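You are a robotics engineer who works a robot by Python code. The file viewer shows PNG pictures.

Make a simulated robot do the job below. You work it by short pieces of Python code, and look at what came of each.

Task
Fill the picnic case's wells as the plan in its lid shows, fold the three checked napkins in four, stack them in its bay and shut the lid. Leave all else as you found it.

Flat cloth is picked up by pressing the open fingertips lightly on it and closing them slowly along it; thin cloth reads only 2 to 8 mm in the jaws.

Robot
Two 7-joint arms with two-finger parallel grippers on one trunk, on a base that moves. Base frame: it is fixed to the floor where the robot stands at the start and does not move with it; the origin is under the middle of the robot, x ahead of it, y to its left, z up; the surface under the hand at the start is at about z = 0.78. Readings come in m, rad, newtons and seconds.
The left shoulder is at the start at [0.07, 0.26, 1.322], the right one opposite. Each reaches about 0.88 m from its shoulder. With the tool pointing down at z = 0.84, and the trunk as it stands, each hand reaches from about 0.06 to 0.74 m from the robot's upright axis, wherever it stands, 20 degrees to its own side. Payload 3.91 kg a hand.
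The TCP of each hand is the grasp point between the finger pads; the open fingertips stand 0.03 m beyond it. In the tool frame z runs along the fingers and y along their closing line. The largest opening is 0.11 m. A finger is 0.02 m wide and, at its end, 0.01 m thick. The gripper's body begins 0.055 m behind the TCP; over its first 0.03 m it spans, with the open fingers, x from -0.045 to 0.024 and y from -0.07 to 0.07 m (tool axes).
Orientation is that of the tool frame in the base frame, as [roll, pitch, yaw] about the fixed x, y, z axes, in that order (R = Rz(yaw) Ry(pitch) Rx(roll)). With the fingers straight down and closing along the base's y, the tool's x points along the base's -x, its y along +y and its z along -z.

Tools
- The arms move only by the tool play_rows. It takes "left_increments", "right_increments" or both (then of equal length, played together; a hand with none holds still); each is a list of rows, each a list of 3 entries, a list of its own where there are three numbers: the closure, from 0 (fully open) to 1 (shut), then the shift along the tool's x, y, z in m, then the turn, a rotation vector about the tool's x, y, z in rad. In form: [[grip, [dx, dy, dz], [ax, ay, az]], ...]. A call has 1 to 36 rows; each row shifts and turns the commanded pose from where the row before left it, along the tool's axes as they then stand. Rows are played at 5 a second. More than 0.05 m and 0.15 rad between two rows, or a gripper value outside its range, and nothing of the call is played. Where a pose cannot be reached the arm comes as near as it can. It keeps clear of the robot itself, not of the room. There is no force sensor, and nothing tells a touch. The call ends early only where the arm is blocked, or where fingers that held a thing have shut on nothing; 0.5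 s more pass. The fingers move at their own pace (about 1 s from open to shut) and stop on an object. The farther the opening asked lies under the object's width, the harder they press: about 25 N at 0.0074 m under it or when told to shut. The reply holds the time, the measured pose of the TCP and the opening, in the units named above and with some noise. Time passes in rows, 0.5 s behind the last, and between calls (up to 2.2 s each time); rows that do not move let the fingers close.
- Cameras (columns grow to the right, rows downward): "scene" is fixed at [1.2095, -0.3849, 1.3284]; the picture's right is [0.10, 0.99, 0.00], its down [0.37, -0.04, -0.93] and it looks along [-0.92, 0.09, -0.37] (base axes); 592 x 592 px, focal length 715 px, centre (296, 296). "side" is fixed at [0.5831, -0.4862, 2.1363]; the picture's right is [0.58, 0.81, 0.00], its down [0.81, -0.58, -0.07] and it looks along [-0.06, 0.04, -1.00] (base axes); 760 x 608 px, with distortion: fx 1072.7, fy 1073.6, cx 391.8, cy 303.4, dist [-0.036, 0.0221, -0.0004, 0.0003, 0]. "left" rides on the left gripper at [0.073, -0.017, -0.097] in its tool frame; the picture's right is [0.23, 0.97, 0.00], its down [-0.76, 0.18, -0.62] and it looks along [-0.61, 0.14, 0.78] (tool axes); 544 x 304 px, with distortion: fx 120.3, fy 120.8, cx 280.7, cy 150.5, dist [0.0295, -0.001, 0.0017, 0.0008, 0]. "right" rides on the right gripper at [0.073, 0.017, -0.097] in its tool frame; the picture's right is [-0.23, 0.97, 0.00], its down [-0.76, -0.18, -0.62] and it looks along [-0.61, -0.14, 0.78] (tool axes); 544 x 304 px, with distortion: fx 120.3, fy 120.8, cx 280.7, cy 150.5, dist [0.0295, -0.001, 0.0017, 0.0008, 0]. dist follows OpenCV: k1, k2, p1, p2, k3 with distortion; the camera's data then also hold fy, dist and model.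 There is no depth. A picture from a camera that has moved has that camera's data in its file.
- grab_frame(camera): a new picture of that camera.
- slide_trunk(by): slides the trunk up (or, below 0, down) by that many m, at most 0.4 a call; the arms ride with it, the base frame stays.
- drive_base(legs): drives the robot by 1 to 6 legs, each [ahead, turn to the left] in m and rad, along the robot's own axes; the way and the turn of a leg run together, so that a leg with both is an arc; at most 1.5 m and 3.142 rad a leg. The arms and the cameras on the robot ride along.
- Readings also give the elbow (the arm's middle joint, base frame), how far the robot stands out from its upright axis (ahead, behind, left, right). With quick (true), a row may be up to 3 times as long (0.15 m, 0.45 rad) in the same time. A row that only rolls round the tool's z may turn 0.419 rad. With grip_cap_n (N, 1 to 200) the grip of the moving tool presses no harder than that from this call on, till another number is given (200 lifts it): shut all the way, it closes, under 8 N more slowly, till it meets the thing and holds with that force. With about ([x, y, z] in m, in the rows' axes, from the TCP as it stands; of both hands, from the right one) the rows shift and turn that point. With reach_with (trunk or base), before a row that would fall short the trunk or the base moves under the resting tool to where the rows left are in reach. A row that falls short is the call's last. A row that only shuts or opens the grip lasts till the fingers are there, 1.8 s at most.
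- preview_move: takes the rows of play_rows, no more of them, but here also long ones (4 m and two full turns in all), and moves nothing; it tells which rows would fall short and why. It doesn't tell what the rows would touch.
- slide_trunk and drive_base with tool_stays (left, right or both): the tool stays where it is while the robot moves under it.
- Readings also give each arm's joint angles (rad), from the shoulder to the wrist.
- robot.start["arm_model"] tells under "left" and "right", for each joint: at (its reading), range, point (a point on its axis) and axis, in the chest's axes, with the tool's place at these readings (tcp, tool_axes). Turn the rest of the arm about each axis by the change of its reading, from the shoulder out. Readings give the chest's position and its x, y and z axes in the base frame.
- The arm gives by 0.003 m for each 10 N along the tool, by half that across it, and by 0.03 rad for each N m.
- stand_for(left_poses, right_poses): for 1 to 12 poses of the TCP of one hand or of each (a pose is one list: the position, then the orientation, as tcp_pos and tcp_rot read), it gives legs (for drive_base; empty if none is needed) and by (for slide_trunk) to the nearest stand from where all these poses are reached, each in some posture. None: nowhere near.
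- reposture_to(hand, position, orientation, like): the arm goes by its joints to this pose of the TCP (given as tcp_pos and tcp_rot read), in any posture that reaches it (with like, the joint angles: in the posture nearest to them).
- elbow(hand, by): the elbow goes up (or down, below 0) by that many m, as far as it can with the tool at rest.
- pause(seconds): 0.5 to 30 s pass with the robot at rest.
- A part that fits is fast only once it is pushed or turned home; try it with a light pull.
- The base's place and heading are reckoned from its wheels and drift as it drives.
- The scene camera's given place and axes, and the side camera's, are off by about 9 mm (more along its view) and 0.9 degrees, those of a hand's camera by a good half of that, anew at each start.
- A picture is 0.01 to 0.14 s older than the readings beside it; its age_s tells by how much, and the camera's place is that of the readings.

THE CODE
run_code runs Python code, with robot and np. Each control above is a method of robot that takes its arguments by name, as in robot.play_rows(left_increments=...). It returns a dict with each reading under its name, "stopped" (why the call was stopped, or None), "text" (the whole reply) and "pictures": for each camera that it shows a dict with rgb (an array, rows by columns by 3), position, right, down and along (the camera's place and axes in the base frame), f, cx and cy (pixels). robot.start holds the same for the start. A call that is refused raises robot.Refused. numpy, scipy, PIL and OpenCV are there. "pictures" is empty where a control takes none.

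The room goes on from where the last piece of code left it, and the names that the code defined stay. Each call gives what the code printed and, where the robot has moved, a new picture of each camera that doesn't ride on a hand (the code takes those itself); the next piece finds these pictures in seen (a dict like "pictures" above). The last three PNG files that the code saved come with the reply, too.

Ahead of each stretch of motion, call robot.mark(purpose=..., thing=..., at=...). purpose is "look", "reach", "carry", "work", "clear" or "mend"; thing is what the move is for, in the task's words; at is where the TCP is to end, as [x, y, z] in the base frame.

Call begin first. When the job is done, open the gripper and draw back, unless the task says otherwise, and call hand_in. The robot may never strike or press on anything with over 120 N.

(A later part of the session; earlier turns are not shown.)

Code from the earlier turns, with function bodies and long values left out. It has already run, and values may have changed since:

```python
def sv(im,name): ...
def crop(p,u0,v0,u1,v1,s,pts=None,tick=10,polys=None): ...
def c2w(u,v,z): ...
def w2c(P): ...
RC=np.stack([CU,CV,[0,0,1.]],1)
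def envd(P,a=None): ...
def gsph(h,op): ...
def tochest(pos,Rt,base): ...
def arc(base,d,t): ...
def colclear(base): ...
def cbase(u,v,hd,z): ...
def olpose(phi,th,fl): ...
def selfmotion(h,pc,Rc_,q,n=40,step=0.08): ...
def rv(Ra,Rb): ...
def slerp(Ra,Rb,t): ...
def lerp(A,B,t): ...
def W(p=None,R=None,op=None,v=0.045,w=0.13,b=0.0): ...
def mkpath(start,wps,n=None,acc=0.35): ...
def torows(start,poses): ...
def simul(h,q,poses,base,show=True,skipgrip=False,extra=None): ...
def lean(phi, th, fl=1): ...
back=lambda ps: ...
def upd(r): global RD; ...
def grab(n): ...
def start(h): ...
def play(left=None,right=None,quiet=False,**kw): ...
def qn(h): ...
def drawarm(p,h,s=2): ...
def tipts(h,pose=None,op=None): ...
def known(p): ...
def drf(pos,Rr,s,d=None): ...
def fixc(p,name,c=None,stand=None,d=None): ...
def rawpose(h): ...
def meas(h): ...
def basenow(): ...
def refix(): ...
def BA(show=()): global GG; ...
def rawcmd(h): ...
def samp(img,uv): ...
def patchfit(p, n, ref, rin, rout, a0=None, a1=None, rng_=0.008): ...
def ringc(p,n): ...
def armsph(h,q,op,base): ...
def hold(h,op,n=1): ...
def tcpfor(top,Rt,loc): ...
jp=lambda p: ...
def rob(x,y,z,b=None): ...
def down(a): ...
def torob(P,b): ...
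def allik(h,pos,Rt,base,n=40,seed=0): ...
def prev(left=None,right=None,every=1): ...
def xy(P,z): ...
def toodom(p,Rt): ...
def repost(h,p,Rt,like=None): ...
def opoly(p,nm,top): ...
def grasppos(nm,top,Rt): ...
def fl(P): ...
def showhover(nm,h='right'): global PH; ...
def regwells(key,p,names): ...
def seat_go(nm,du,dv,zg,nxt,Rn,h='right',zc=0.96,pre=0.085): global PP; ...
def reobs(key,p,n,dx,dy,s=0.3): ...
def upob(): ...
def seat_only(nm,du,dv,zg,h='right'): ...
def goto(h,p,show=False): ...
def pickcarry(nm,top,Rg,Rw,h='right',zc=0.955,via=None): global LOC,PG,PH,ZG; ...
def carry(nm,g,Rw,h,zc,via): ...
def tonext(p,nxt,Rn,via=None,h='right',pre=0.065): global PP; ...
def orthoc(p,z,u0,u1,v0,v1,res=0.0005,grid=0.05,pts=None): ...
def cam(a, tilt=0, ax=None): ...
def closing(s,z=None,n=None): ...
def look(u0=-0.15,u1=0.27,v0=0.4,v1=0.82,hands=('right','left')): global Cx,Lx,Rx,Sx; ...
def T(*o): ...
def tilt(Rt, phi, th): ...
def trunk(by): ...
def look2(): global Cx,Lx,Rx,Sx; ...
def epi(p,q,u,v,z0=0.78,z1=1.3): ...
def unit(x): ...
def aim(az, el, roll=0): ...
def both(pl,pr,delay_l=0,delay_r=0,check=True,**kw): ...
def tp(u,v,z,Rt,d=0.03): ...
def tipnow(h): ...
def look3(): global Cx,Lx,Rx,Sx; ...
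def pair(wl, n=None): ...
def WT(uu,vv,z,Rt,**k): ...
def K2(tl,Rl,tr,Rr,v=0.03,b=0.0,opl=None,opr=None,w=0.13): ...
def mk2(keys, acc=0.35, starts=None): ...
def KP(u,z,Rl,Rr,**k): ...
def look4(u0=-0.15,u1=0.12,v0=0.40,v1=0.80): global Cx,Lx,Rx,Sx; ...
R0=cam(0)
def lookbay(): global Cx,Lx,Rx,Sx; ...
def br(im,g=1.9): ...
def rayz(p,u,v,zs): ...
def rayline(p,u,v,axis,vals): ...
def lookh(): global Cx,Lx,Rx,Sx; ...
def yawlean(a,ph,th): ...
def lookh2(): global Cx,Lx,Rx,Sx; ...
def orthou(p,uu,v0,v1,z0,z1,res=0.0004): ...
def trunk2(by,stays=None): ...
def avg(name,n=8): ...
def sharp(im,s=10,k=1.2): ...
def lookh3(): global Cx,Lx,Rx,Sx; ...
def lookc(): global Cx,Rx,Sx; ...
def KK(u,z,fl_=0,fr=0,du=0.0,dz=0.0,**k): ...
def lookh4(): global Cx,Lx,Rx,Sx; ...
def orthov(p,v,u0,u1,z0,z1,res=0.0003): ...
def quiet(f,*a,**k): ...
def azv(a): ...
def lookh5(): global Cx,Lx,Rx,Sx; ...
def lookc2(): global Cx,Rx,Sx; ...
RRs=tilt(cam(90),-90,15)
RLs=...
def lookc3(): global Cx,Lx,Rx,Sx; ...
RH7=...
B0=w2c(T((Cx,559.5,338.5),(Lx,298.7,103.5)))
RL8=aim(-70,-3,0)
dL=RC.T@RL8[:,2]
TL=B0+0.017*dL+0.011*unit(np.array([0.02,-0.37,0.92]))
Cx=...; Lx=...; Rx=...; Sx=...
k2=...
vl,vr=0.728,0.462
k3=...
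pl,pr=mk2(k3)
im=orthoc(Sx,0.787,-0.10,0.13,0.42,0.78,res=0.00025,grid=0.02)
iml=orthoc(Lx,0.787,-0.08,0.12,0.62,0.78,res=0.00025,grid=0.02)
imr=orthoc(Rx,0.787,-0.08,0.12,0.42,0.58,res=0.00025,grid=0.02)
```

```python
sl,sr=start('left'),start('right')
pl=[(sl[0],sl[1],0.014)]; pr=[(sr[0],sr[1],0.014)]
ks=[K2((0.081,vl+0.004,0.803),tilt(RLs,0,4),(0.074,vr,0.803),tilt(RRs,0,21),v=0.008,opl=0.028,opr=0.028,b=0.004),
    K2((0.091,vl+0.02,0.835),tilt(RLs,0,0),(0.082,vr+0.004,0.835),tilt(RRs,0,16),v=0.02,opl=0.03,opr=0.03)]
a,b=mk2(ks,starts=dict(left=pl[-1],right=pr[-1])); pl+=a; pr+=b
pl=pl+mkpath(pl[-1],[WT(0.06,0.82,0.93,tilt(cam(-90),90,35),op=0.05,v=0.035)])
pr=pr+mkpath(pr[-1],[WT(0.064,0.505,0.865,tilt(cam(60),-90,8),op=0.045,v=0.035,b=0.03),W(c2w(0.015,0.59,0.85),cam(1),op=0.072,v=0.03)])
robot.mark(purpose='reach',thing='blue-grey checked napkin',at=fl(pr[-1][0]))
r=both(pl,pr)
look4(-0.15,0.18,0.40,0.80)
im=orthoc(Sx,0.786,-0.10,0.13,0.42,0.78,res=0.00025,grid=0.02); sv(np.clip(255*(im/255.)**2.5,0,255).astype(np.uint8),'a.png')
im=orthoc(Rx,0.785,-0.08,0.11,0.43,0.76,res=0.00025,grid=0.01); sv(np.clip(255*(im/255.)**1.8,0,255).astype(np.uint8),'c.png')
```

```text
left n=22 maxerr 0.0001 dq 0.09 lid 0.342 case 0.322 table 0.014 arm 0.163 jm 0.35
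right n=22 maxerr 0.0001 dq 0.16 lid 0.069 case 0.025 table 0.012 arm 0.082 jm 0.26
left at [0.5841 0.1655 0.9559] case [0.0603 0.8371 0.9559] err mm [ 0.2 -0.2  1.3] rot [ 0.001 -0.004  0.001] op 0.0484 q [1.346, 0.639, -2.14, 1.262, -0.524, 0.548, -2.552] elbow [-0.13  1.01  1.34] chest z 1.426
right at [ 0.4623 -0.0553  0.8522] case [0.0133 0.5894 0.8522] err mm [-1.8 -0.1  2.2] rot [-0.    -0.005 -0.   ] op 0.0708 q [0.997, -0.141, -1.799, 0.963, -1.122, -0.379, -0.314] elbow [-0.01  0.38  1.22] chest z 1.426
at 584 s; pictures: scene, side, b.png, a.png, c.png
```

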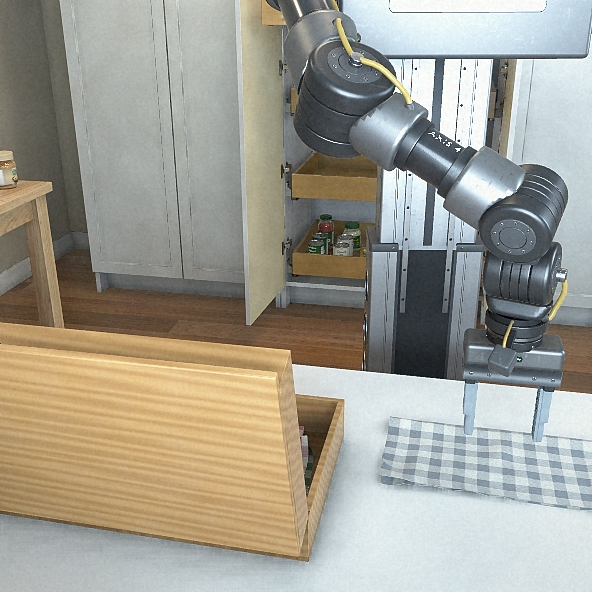

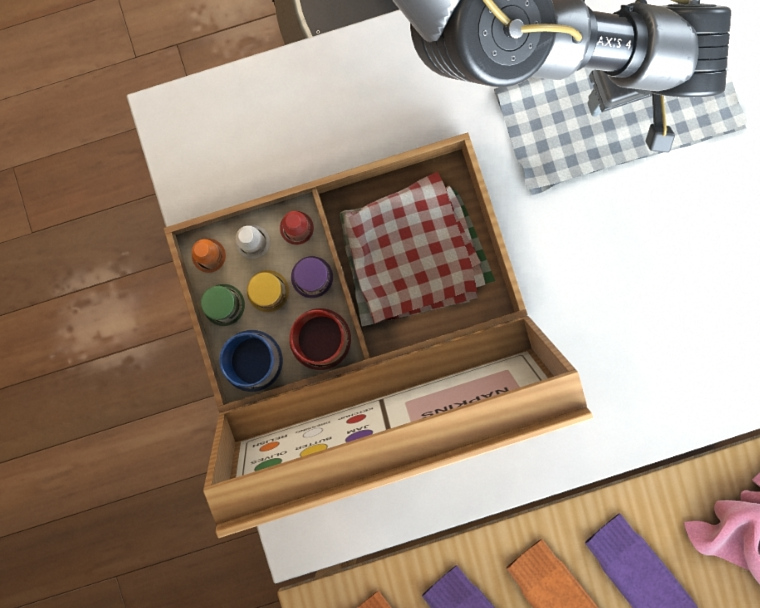

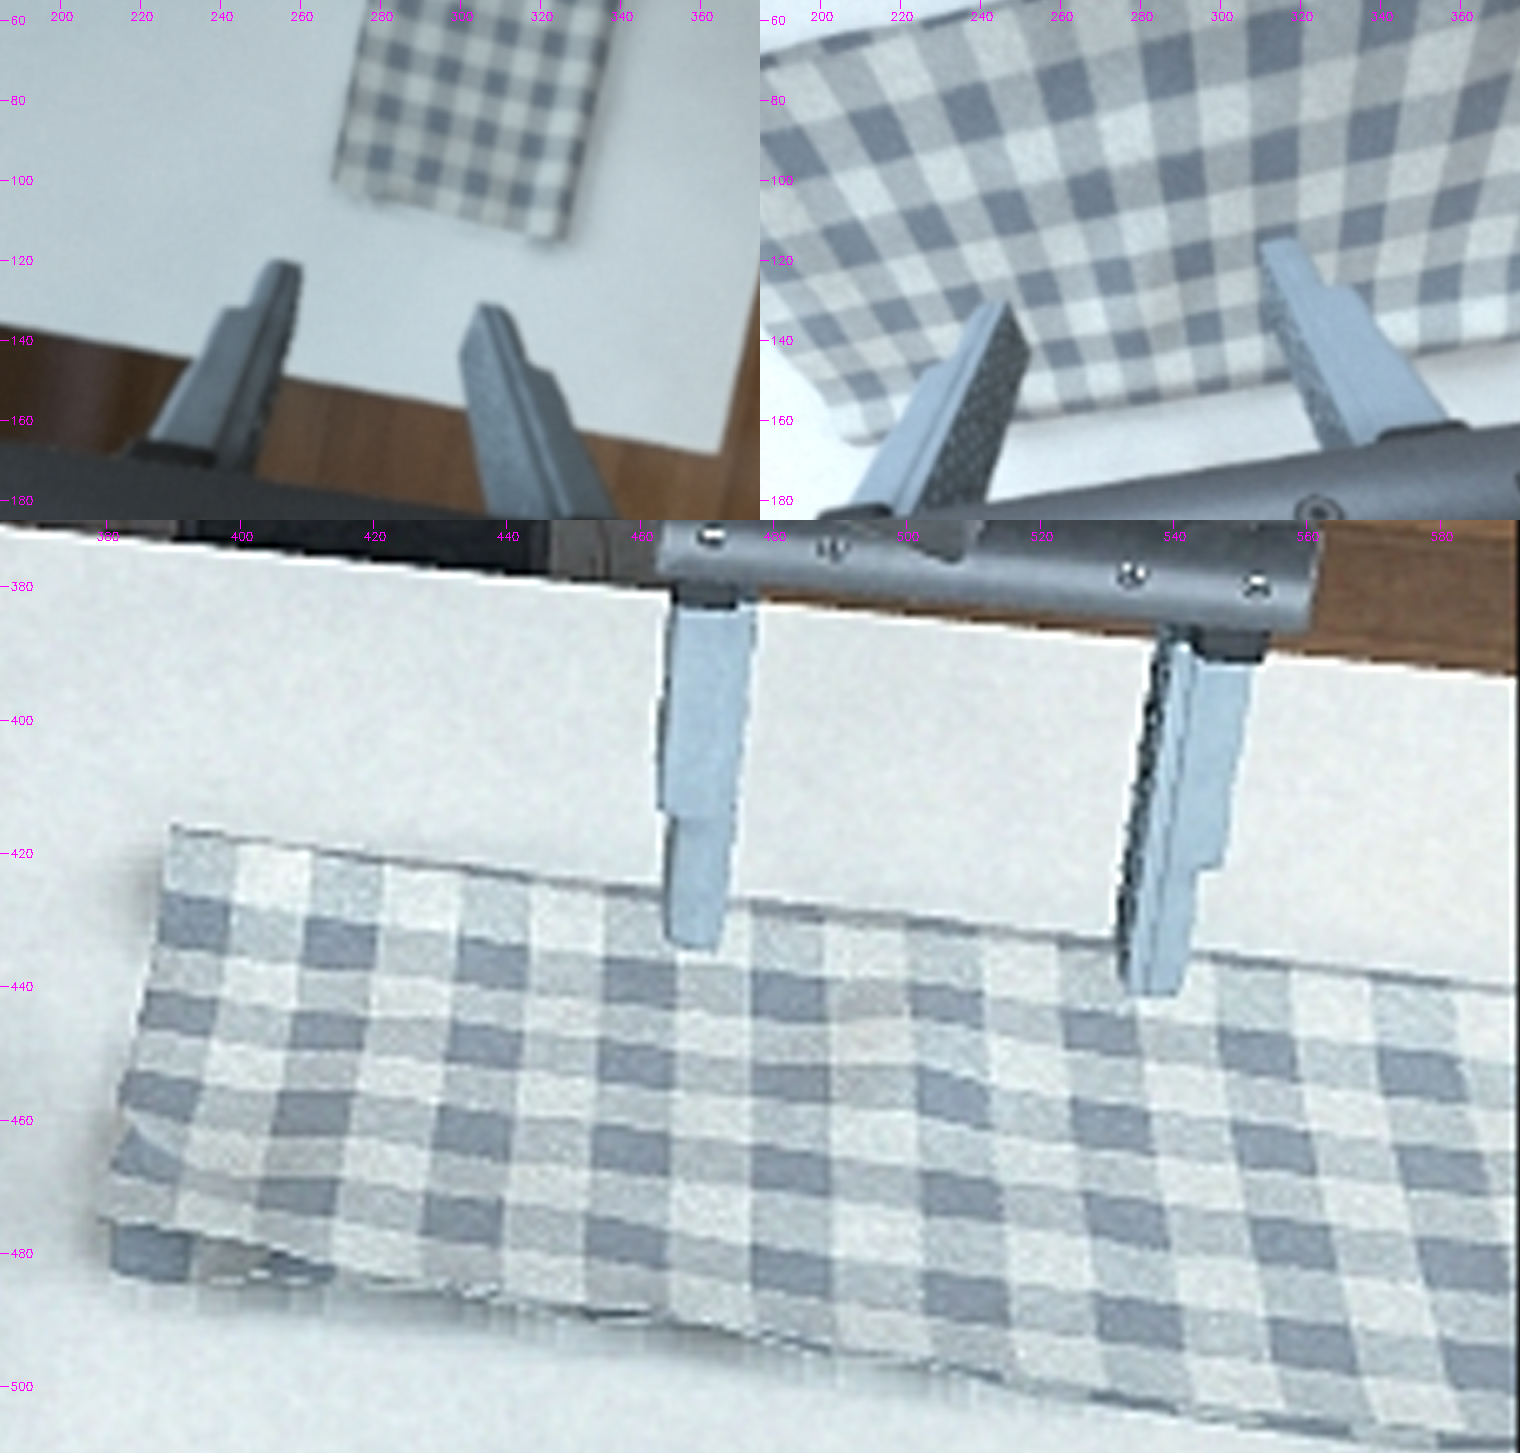

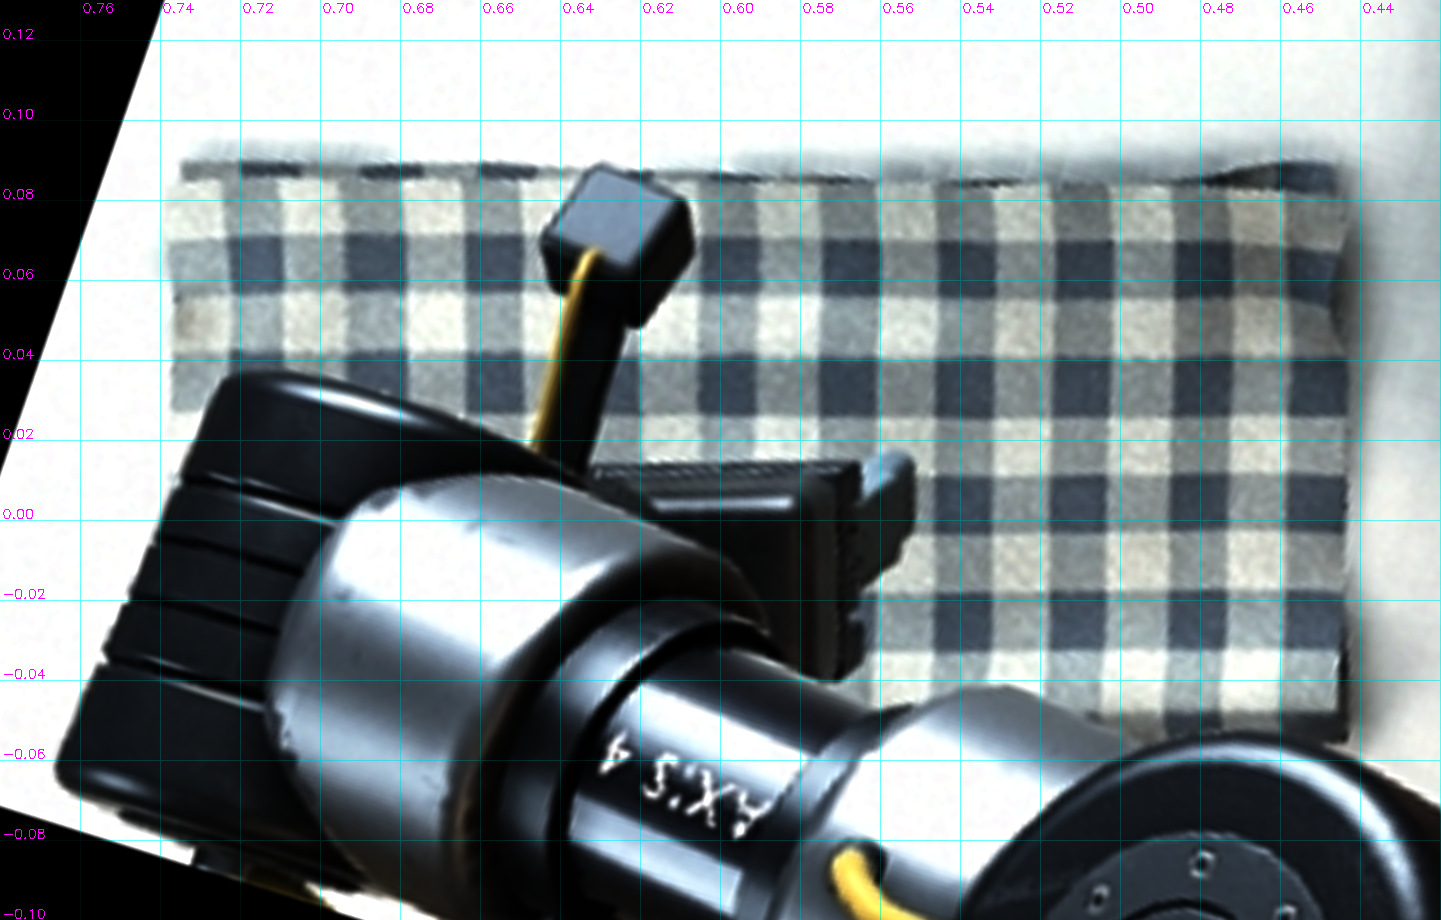

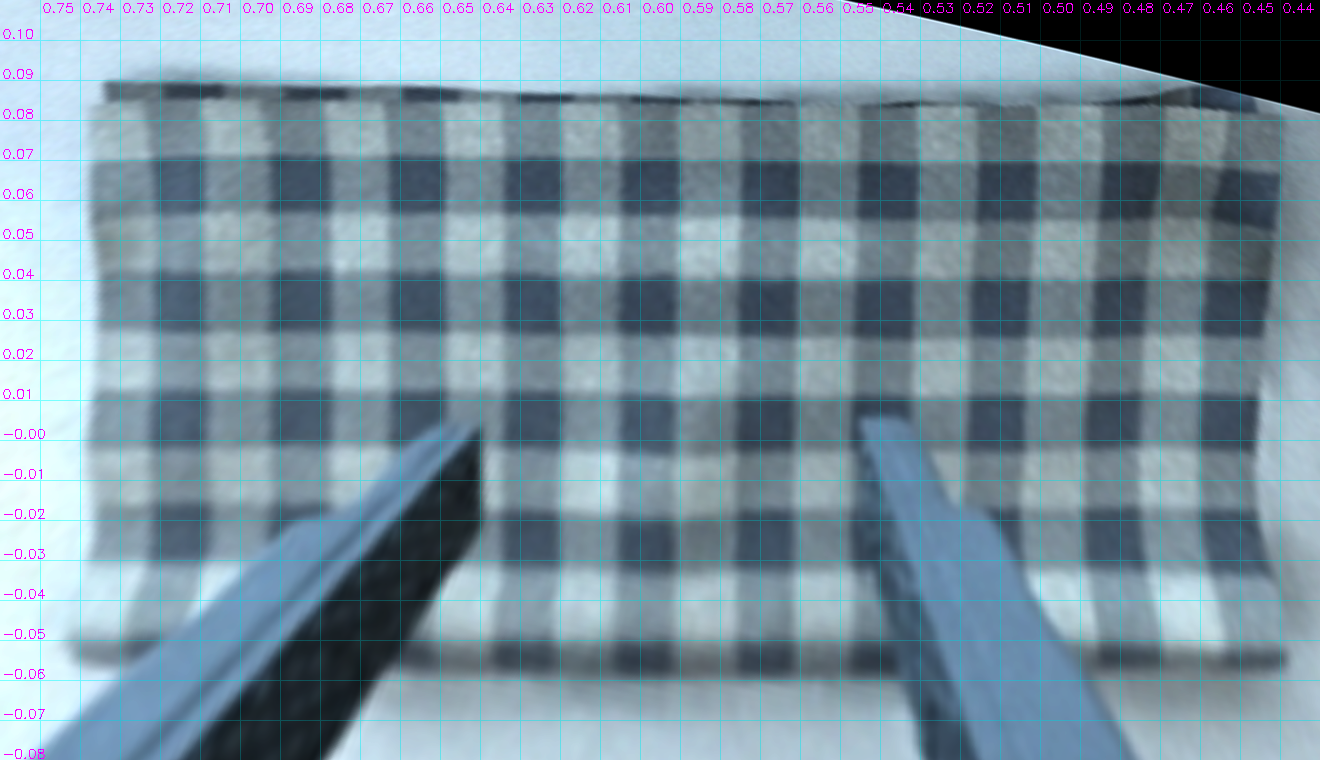

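```python
Rp=cam(0.5)
P=c2w(0.0205,0.589,0.8063)
p=mkpath(start('right'),[W(c2w(0.0205,0.589,0.825),Rp,op=0.072,v=0.02,b=0.004),W(P,Rp,op=0.072,v=0.006)])
p+=[(P,Rp,0.072)]+[(P,Rp,o) for o in np.arange(0.066,0.0149,-0.0057)]+[(P,Rp,0.0),(P,Rp,0.0)]
robot.mark(purpose='reach',thing='blue-grey checked napkin',at=fl(P))
r=goto('right',p)
look4(-0.12,0.14,0.42,0.78)
```

```text
right n=17 maxerr 0.0001 dq 0.08 lid 0.213 case 0.132 table -0.005 arm 0.166 jm 0.18
right at [ 0.4682 -0.0569  0.8114] case [0.0194 0.5897 0.8114] err mm [-0.9  1.   5.1] rot [ 0.004  0.004 -0.005] op 0.0035 q [0.932, -0.204, -1.855, 0.738, -1.004, -0.319, -0.454] elbow [-0.03  0.39  1.2 ] chest z 1.4261
at 588 s; pictures: scene, side, a.png, b.png
```

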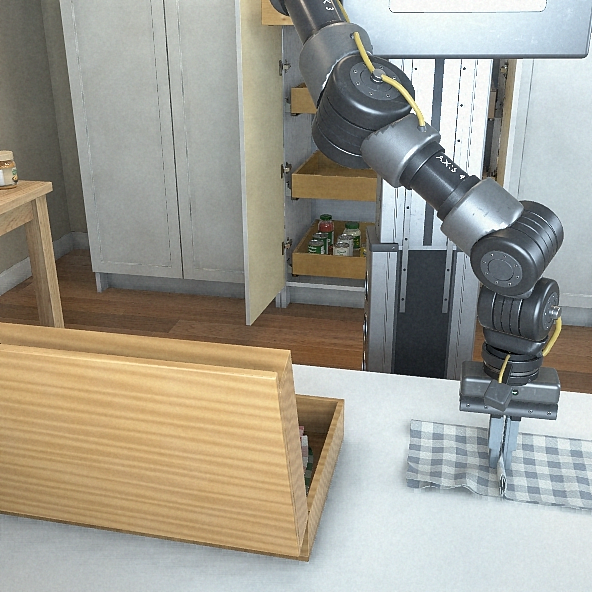

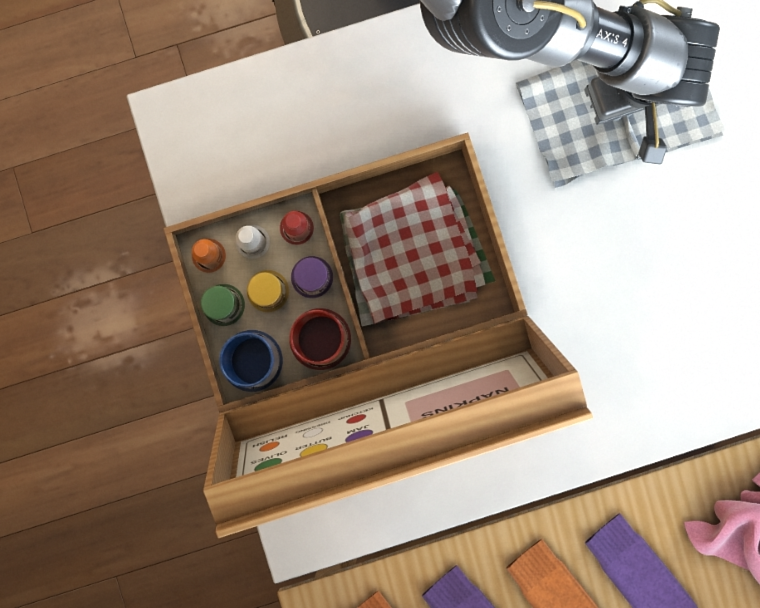

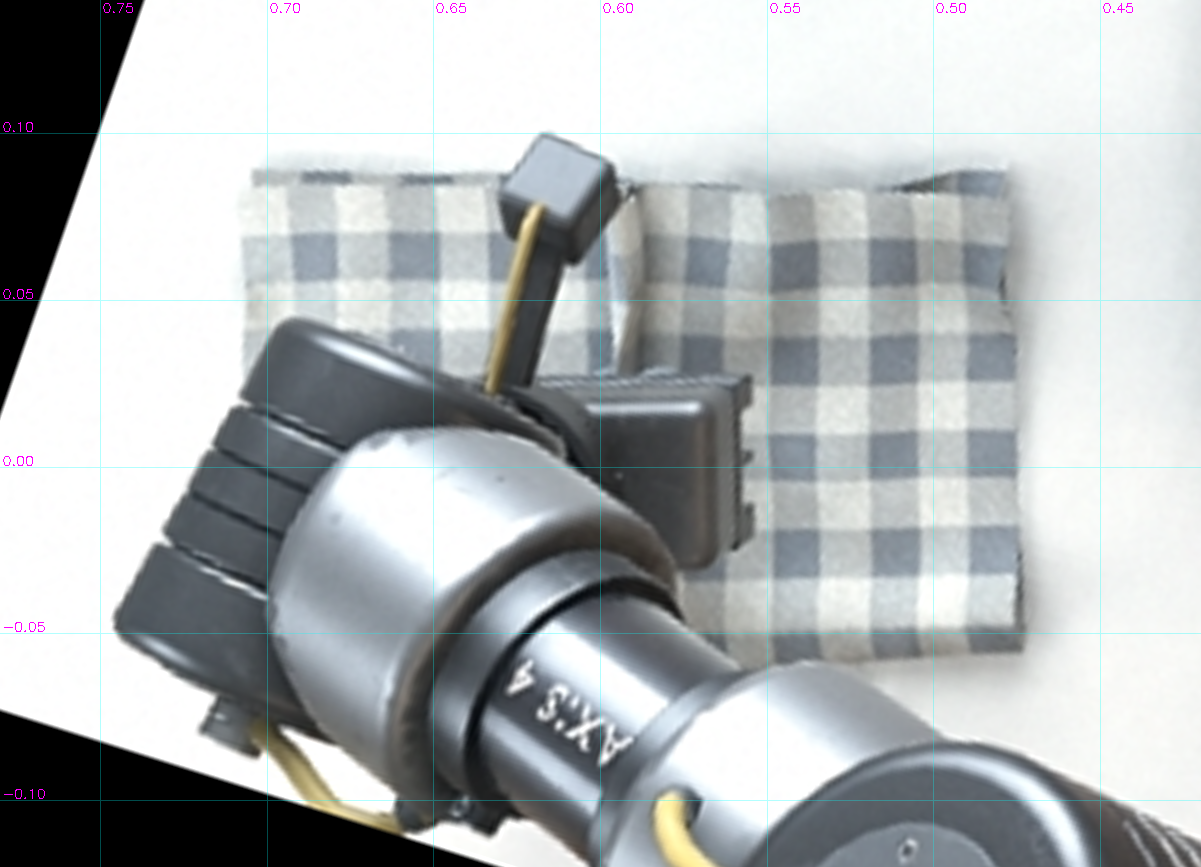

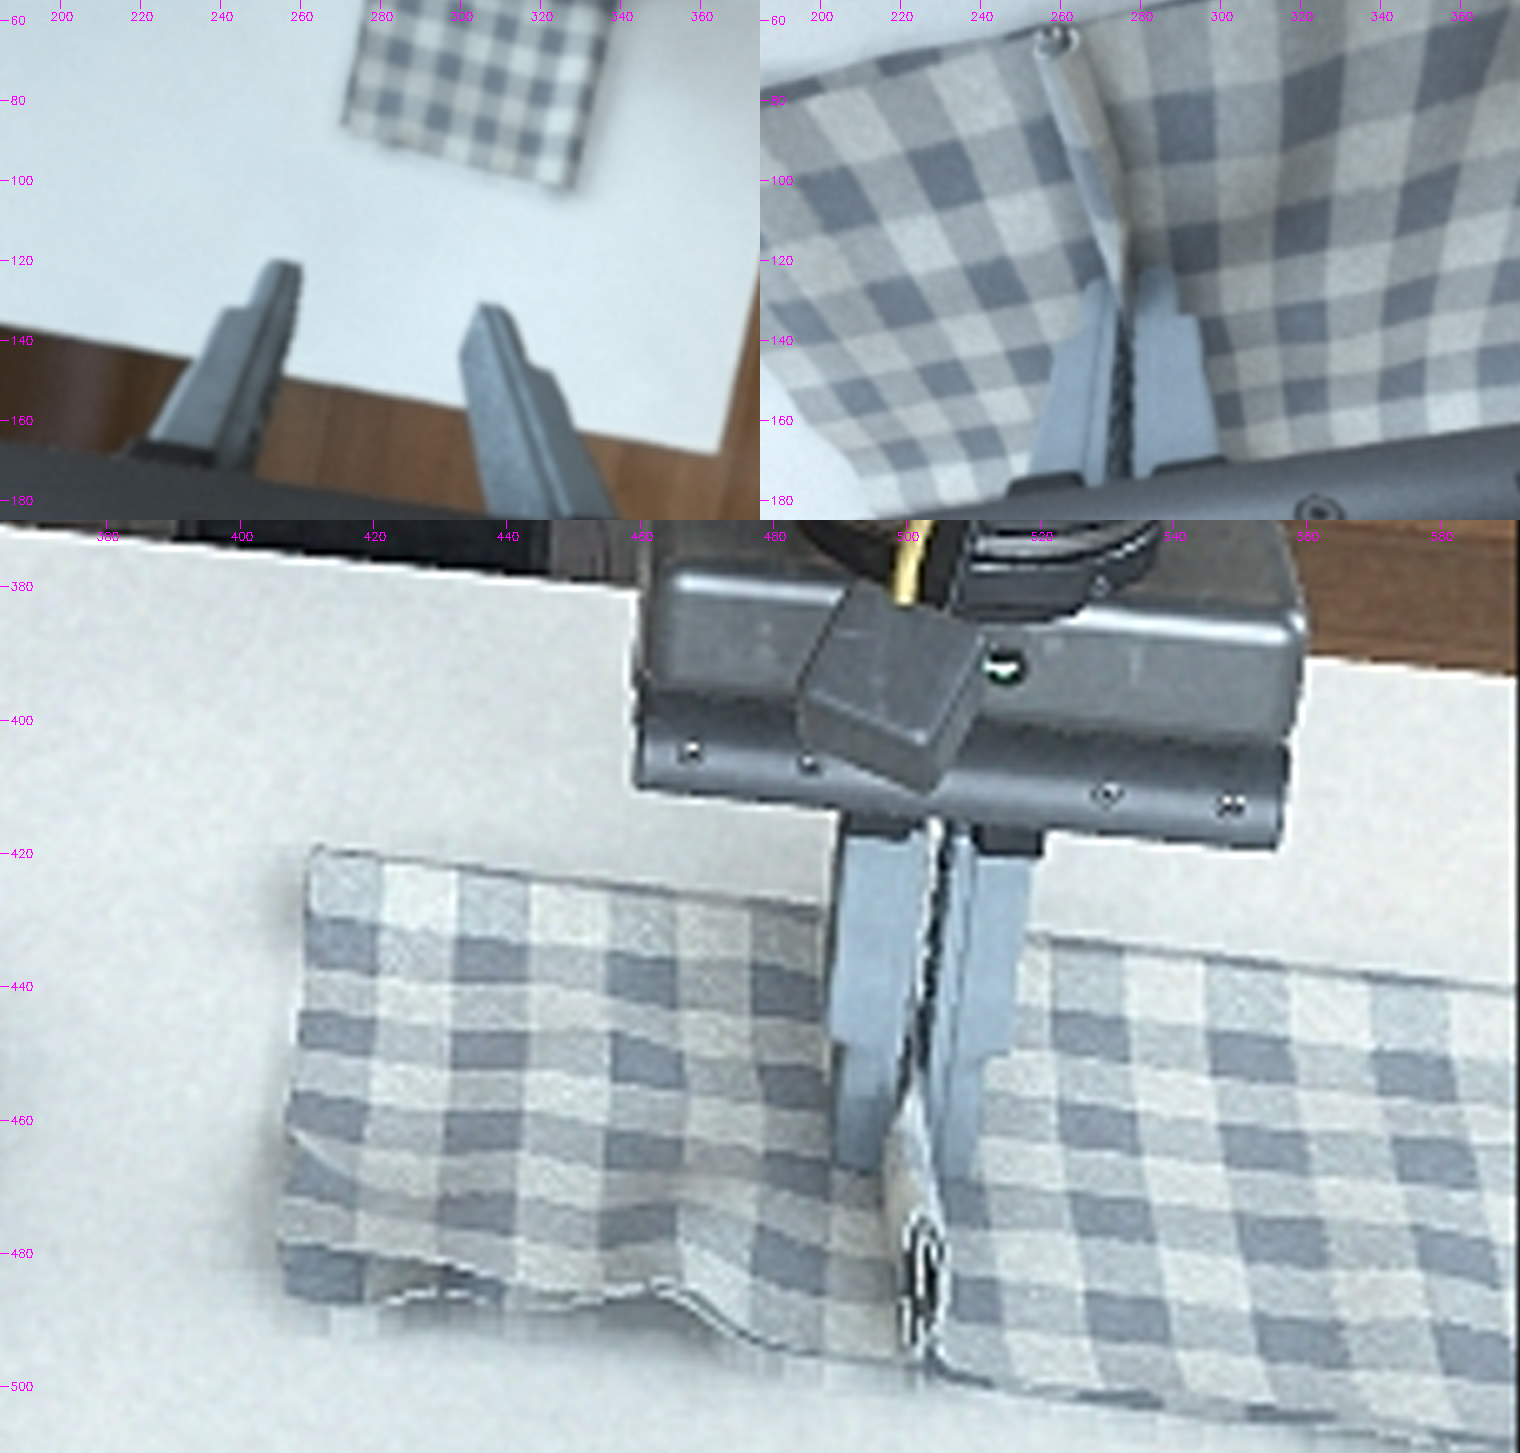

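```python
p=mkpath(start('right'),[W(c2w(0.0215,0.589,0.86),R0,op=0.0,v=0.014,b=0.02),W(c2w(0.030,0.585,0.955),R0,op=0.0,v=0.02,b=0.03),W(c2w(0.098,0.50,0.985),R0,op=0.0,v=0.02)])
robot.mark(purpose='carry',thing='blue-grey checked napkin',at=fl(p[-1][0]))
r=goto('right',p)
Sx=grab('side'); Cx=avg('scene',3); Lx=avg('left',4); Rx=grab('right')
im=crop(Cx,380,300,490,510,6,tick=20); sv(np.clip(255*(im/255.)**2,0,255).astype(np.uint8),'a.png')
sv(orthov(Lx,0.51,-0.02,0.22,0.78,1.0,0.0003),'b.png')
```

```text
right n=15 maxerr 0.0002 dq 0.07 lid 0.141 case 0.135 table 0.007 arm 0.178 jm 0.07
right at [ 0.5138 -0.1673  0.9875] case [0.097  0.499  0.9875] err mm [-1.3 -0.6  2.5] rot [ 0.    -0.    -0.006] op 0.0032 q [1.351, 0.148, -1.845, 1.422, -1.237, -0.171, -0.11] elbow [0.07 0.28 1.33] chest z 1.4251
at 592 s; pictures: scene, side, a.png, b.png
```

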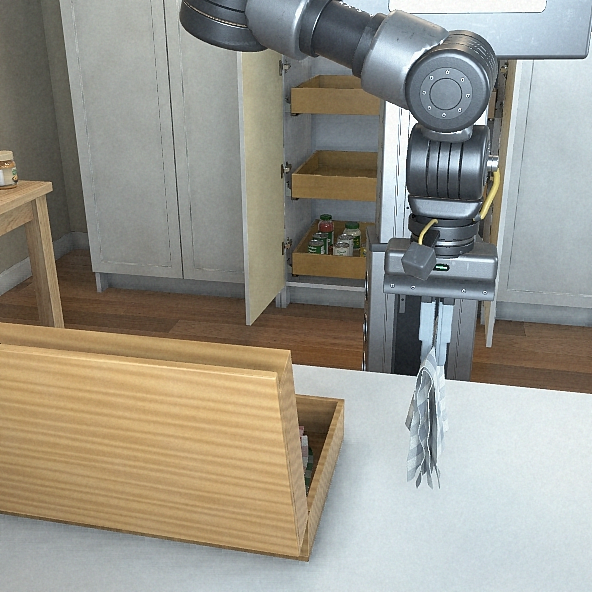

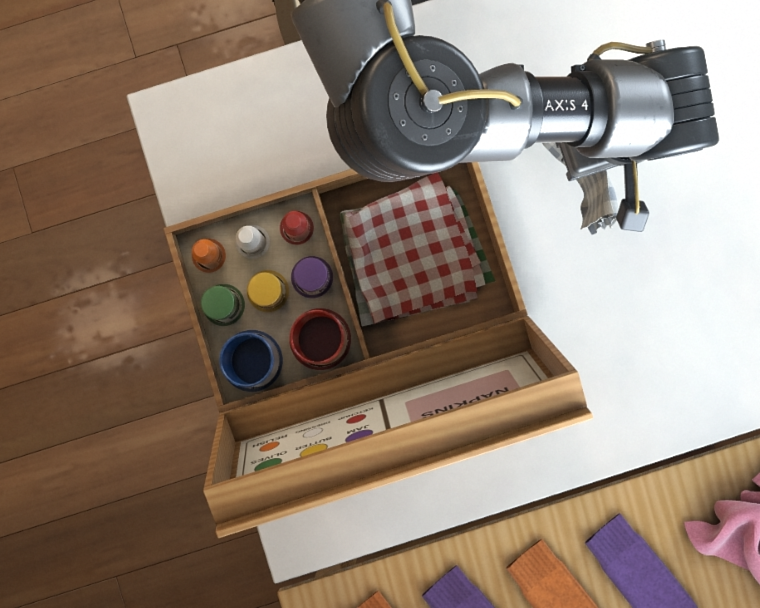

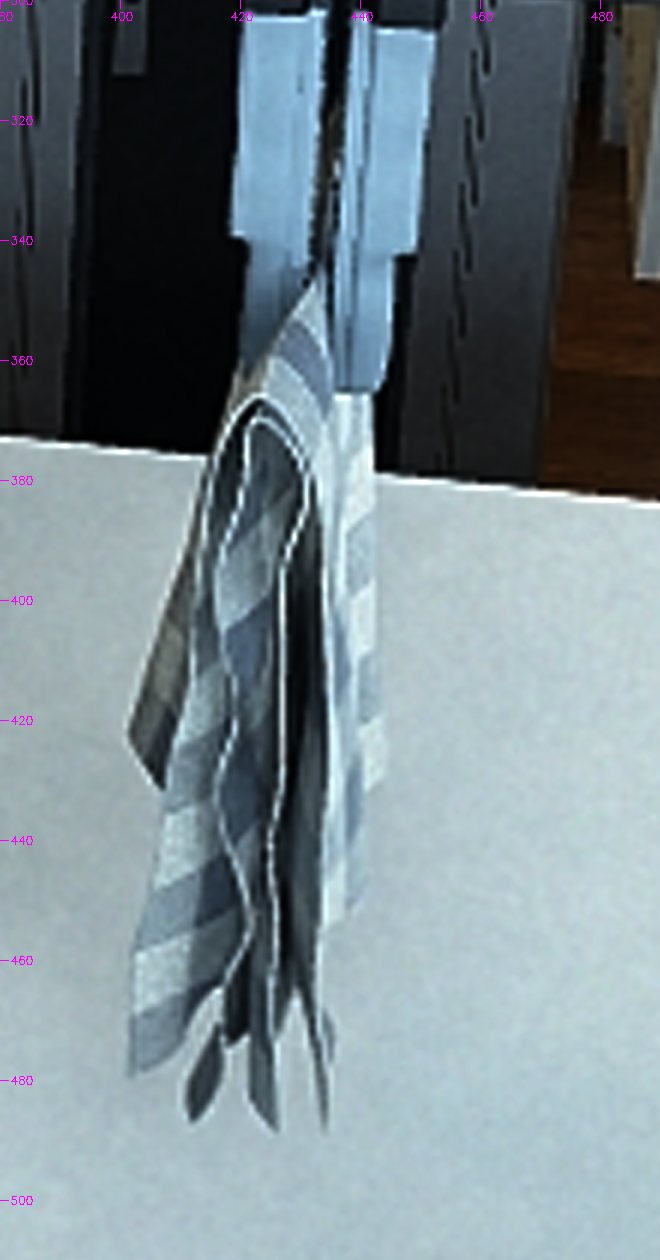

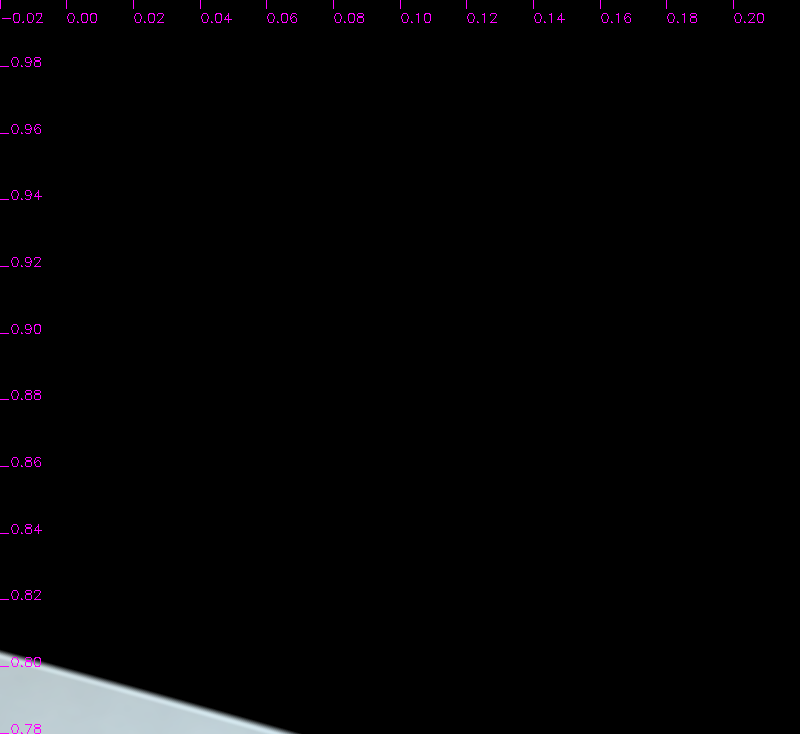

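```python
p=mkpath(start('right'),[WT(0.114,0.425,0.930,R0,op=0.0,v=0.022,b=0.02),WT(0.117,0.375,0.890,R0,op=0.0,v=0.02,b=0.02),WT(0.117,0.30,0.853,R0,op=0.0,v=0.018,b=0.015),WT(0.117,0.264,0.832,R0,op=0.0,v=0.014,b=0.01),WT(0.117,0.240,0.820,R0,op=0.0,v=0.01)])
robot.mark(purpose='carry',thing='blue-grey checked napkin',at=fl(p[-1][0]))
r=goto('right',p)
Sx=avg('side',4); Rx=avg('right',4)
sv(br(orthoc(Sx,0.805,0.0,0.23,0.20,0.40,res=0.0002,grid=0.02),1.5),'a.png')
sv(br(crop(Rx,140,15,320,195,7,tick=10),1.5),'b.png')
```

```text
right n=18 maxerr 0.0002 dq 0.05 lid 0.050 case -0.020 table 0.039 arm 0.111 jm 0.25
right at [ 0.4518 -0.4206  0.852 ] case [0.1168 0.239  0.852 ] err mm [-0.5 -0.9  2. ] rot [ 0.    -0.    -0.006] op 0.0032 q [1.14, 0.63, -2.005, 1.344, -0.826, -0.194, -0.667] elbow [0.02 0.09 1.28] chest z 1.4255
at 596 s; pictures: scene, side, a.png, b.png
```

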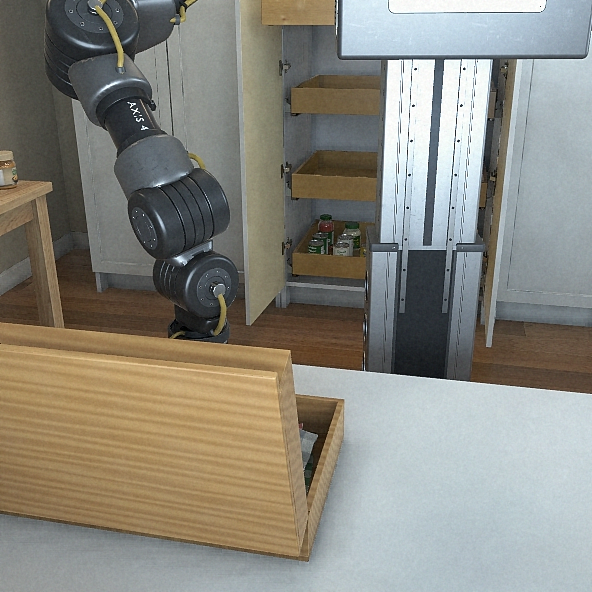

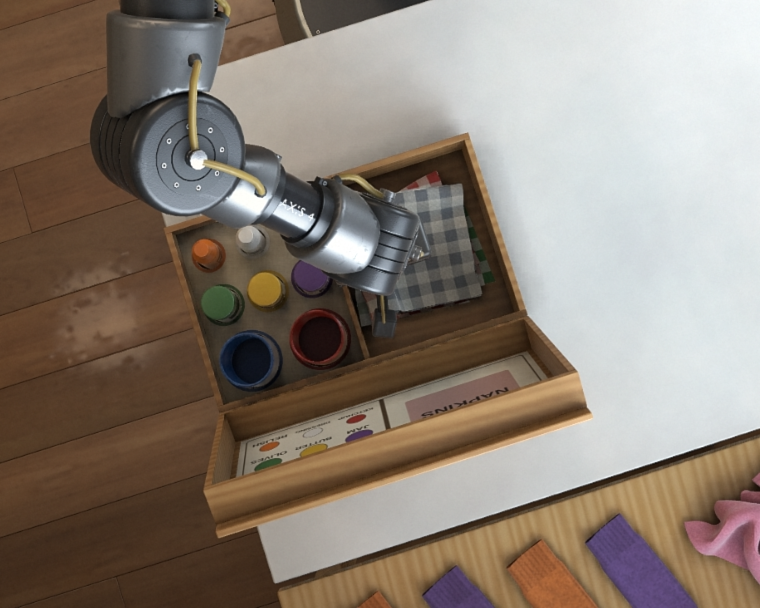

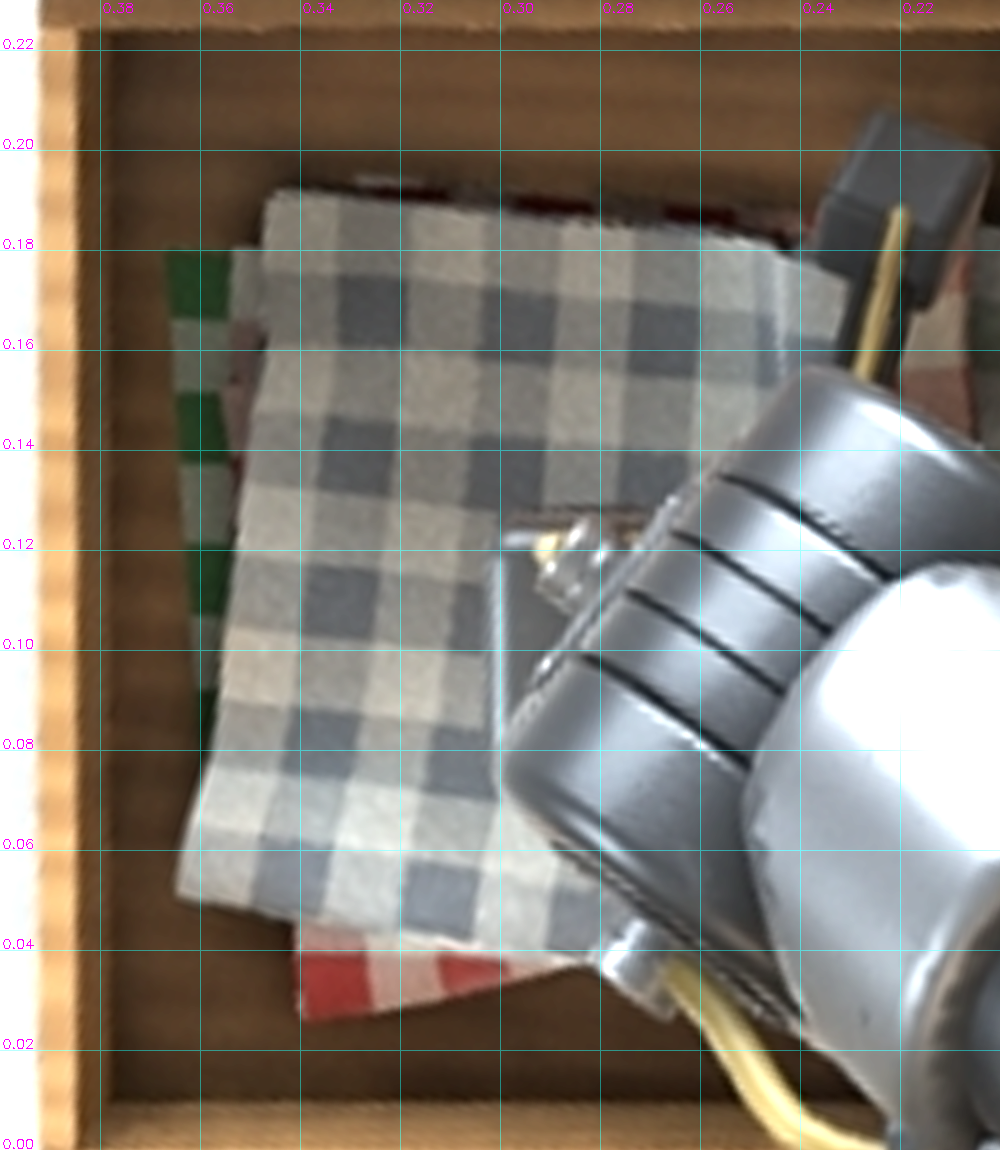

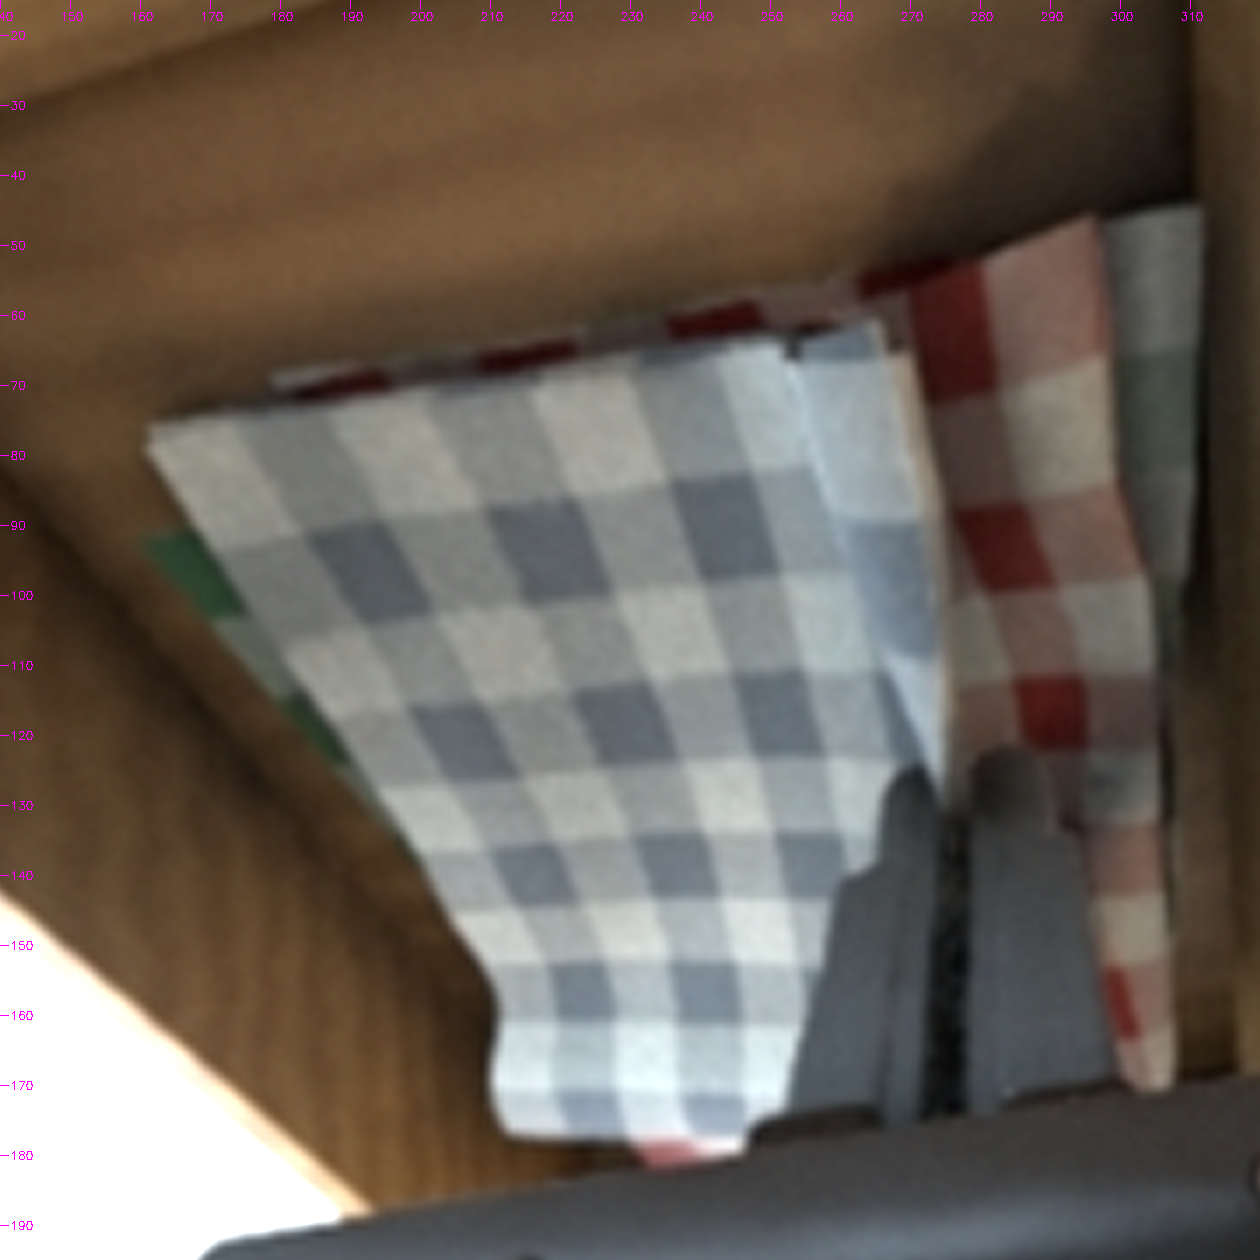

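```python
s=start('right'); p=[(s[0],R0,0.014),(s[0],R0,0.024)]
p+=mkpath(p[-1],[WT(0.117,0.228,0.842,R0,v=0.012,b=0.008),WT(0.117,0.224,0.872,R0,v=0.02,b=0.012),WT(0.125,0.224,0.925,cam(-8),op=0.035,v=0.025)])
robot.mark(purpose='clear',thing='blue-grey checked napkin',at=fl(p[-1][0]))
r=goto('right',p)
Sx=avg('side',4); Rx=avg('right',6); Cx=avg('scene',4); Lx=avg('left',3)
sv(br(crop(Rx,150,40,370,200,6,tick=10),1.4),'b.png')
sv(br(Rx['rgb'].repeat(3,0).repeat(3,1),1.2),'c.png')
sv(np.hstack([crop(Cx,250,335,350,435,8,tick=10),crop(Sx,515,335,615,435,8,tick=10)]),'a.png')
```

```text
right n=9 maxerr 0.0002 dq 0.08 lid 0.050 case -0.020 table 0.039 arm 0.111 jm 0.43
right at [ 0.4538 -0.4381  0.9572] case [0.1241 0.223  0.9572] err mm [-1.1 -0.7  2.2] rot [-0.     0.002 -0.001] op 0.0333 q [1.339, 0.777, -1.955, 1.621, -1.03, -0.192, -0.417] elbow [0.03 0.05 1.35] chest z 1.4244
at 598 s; pictures: scene, side, b.png, c.png, a.png
```

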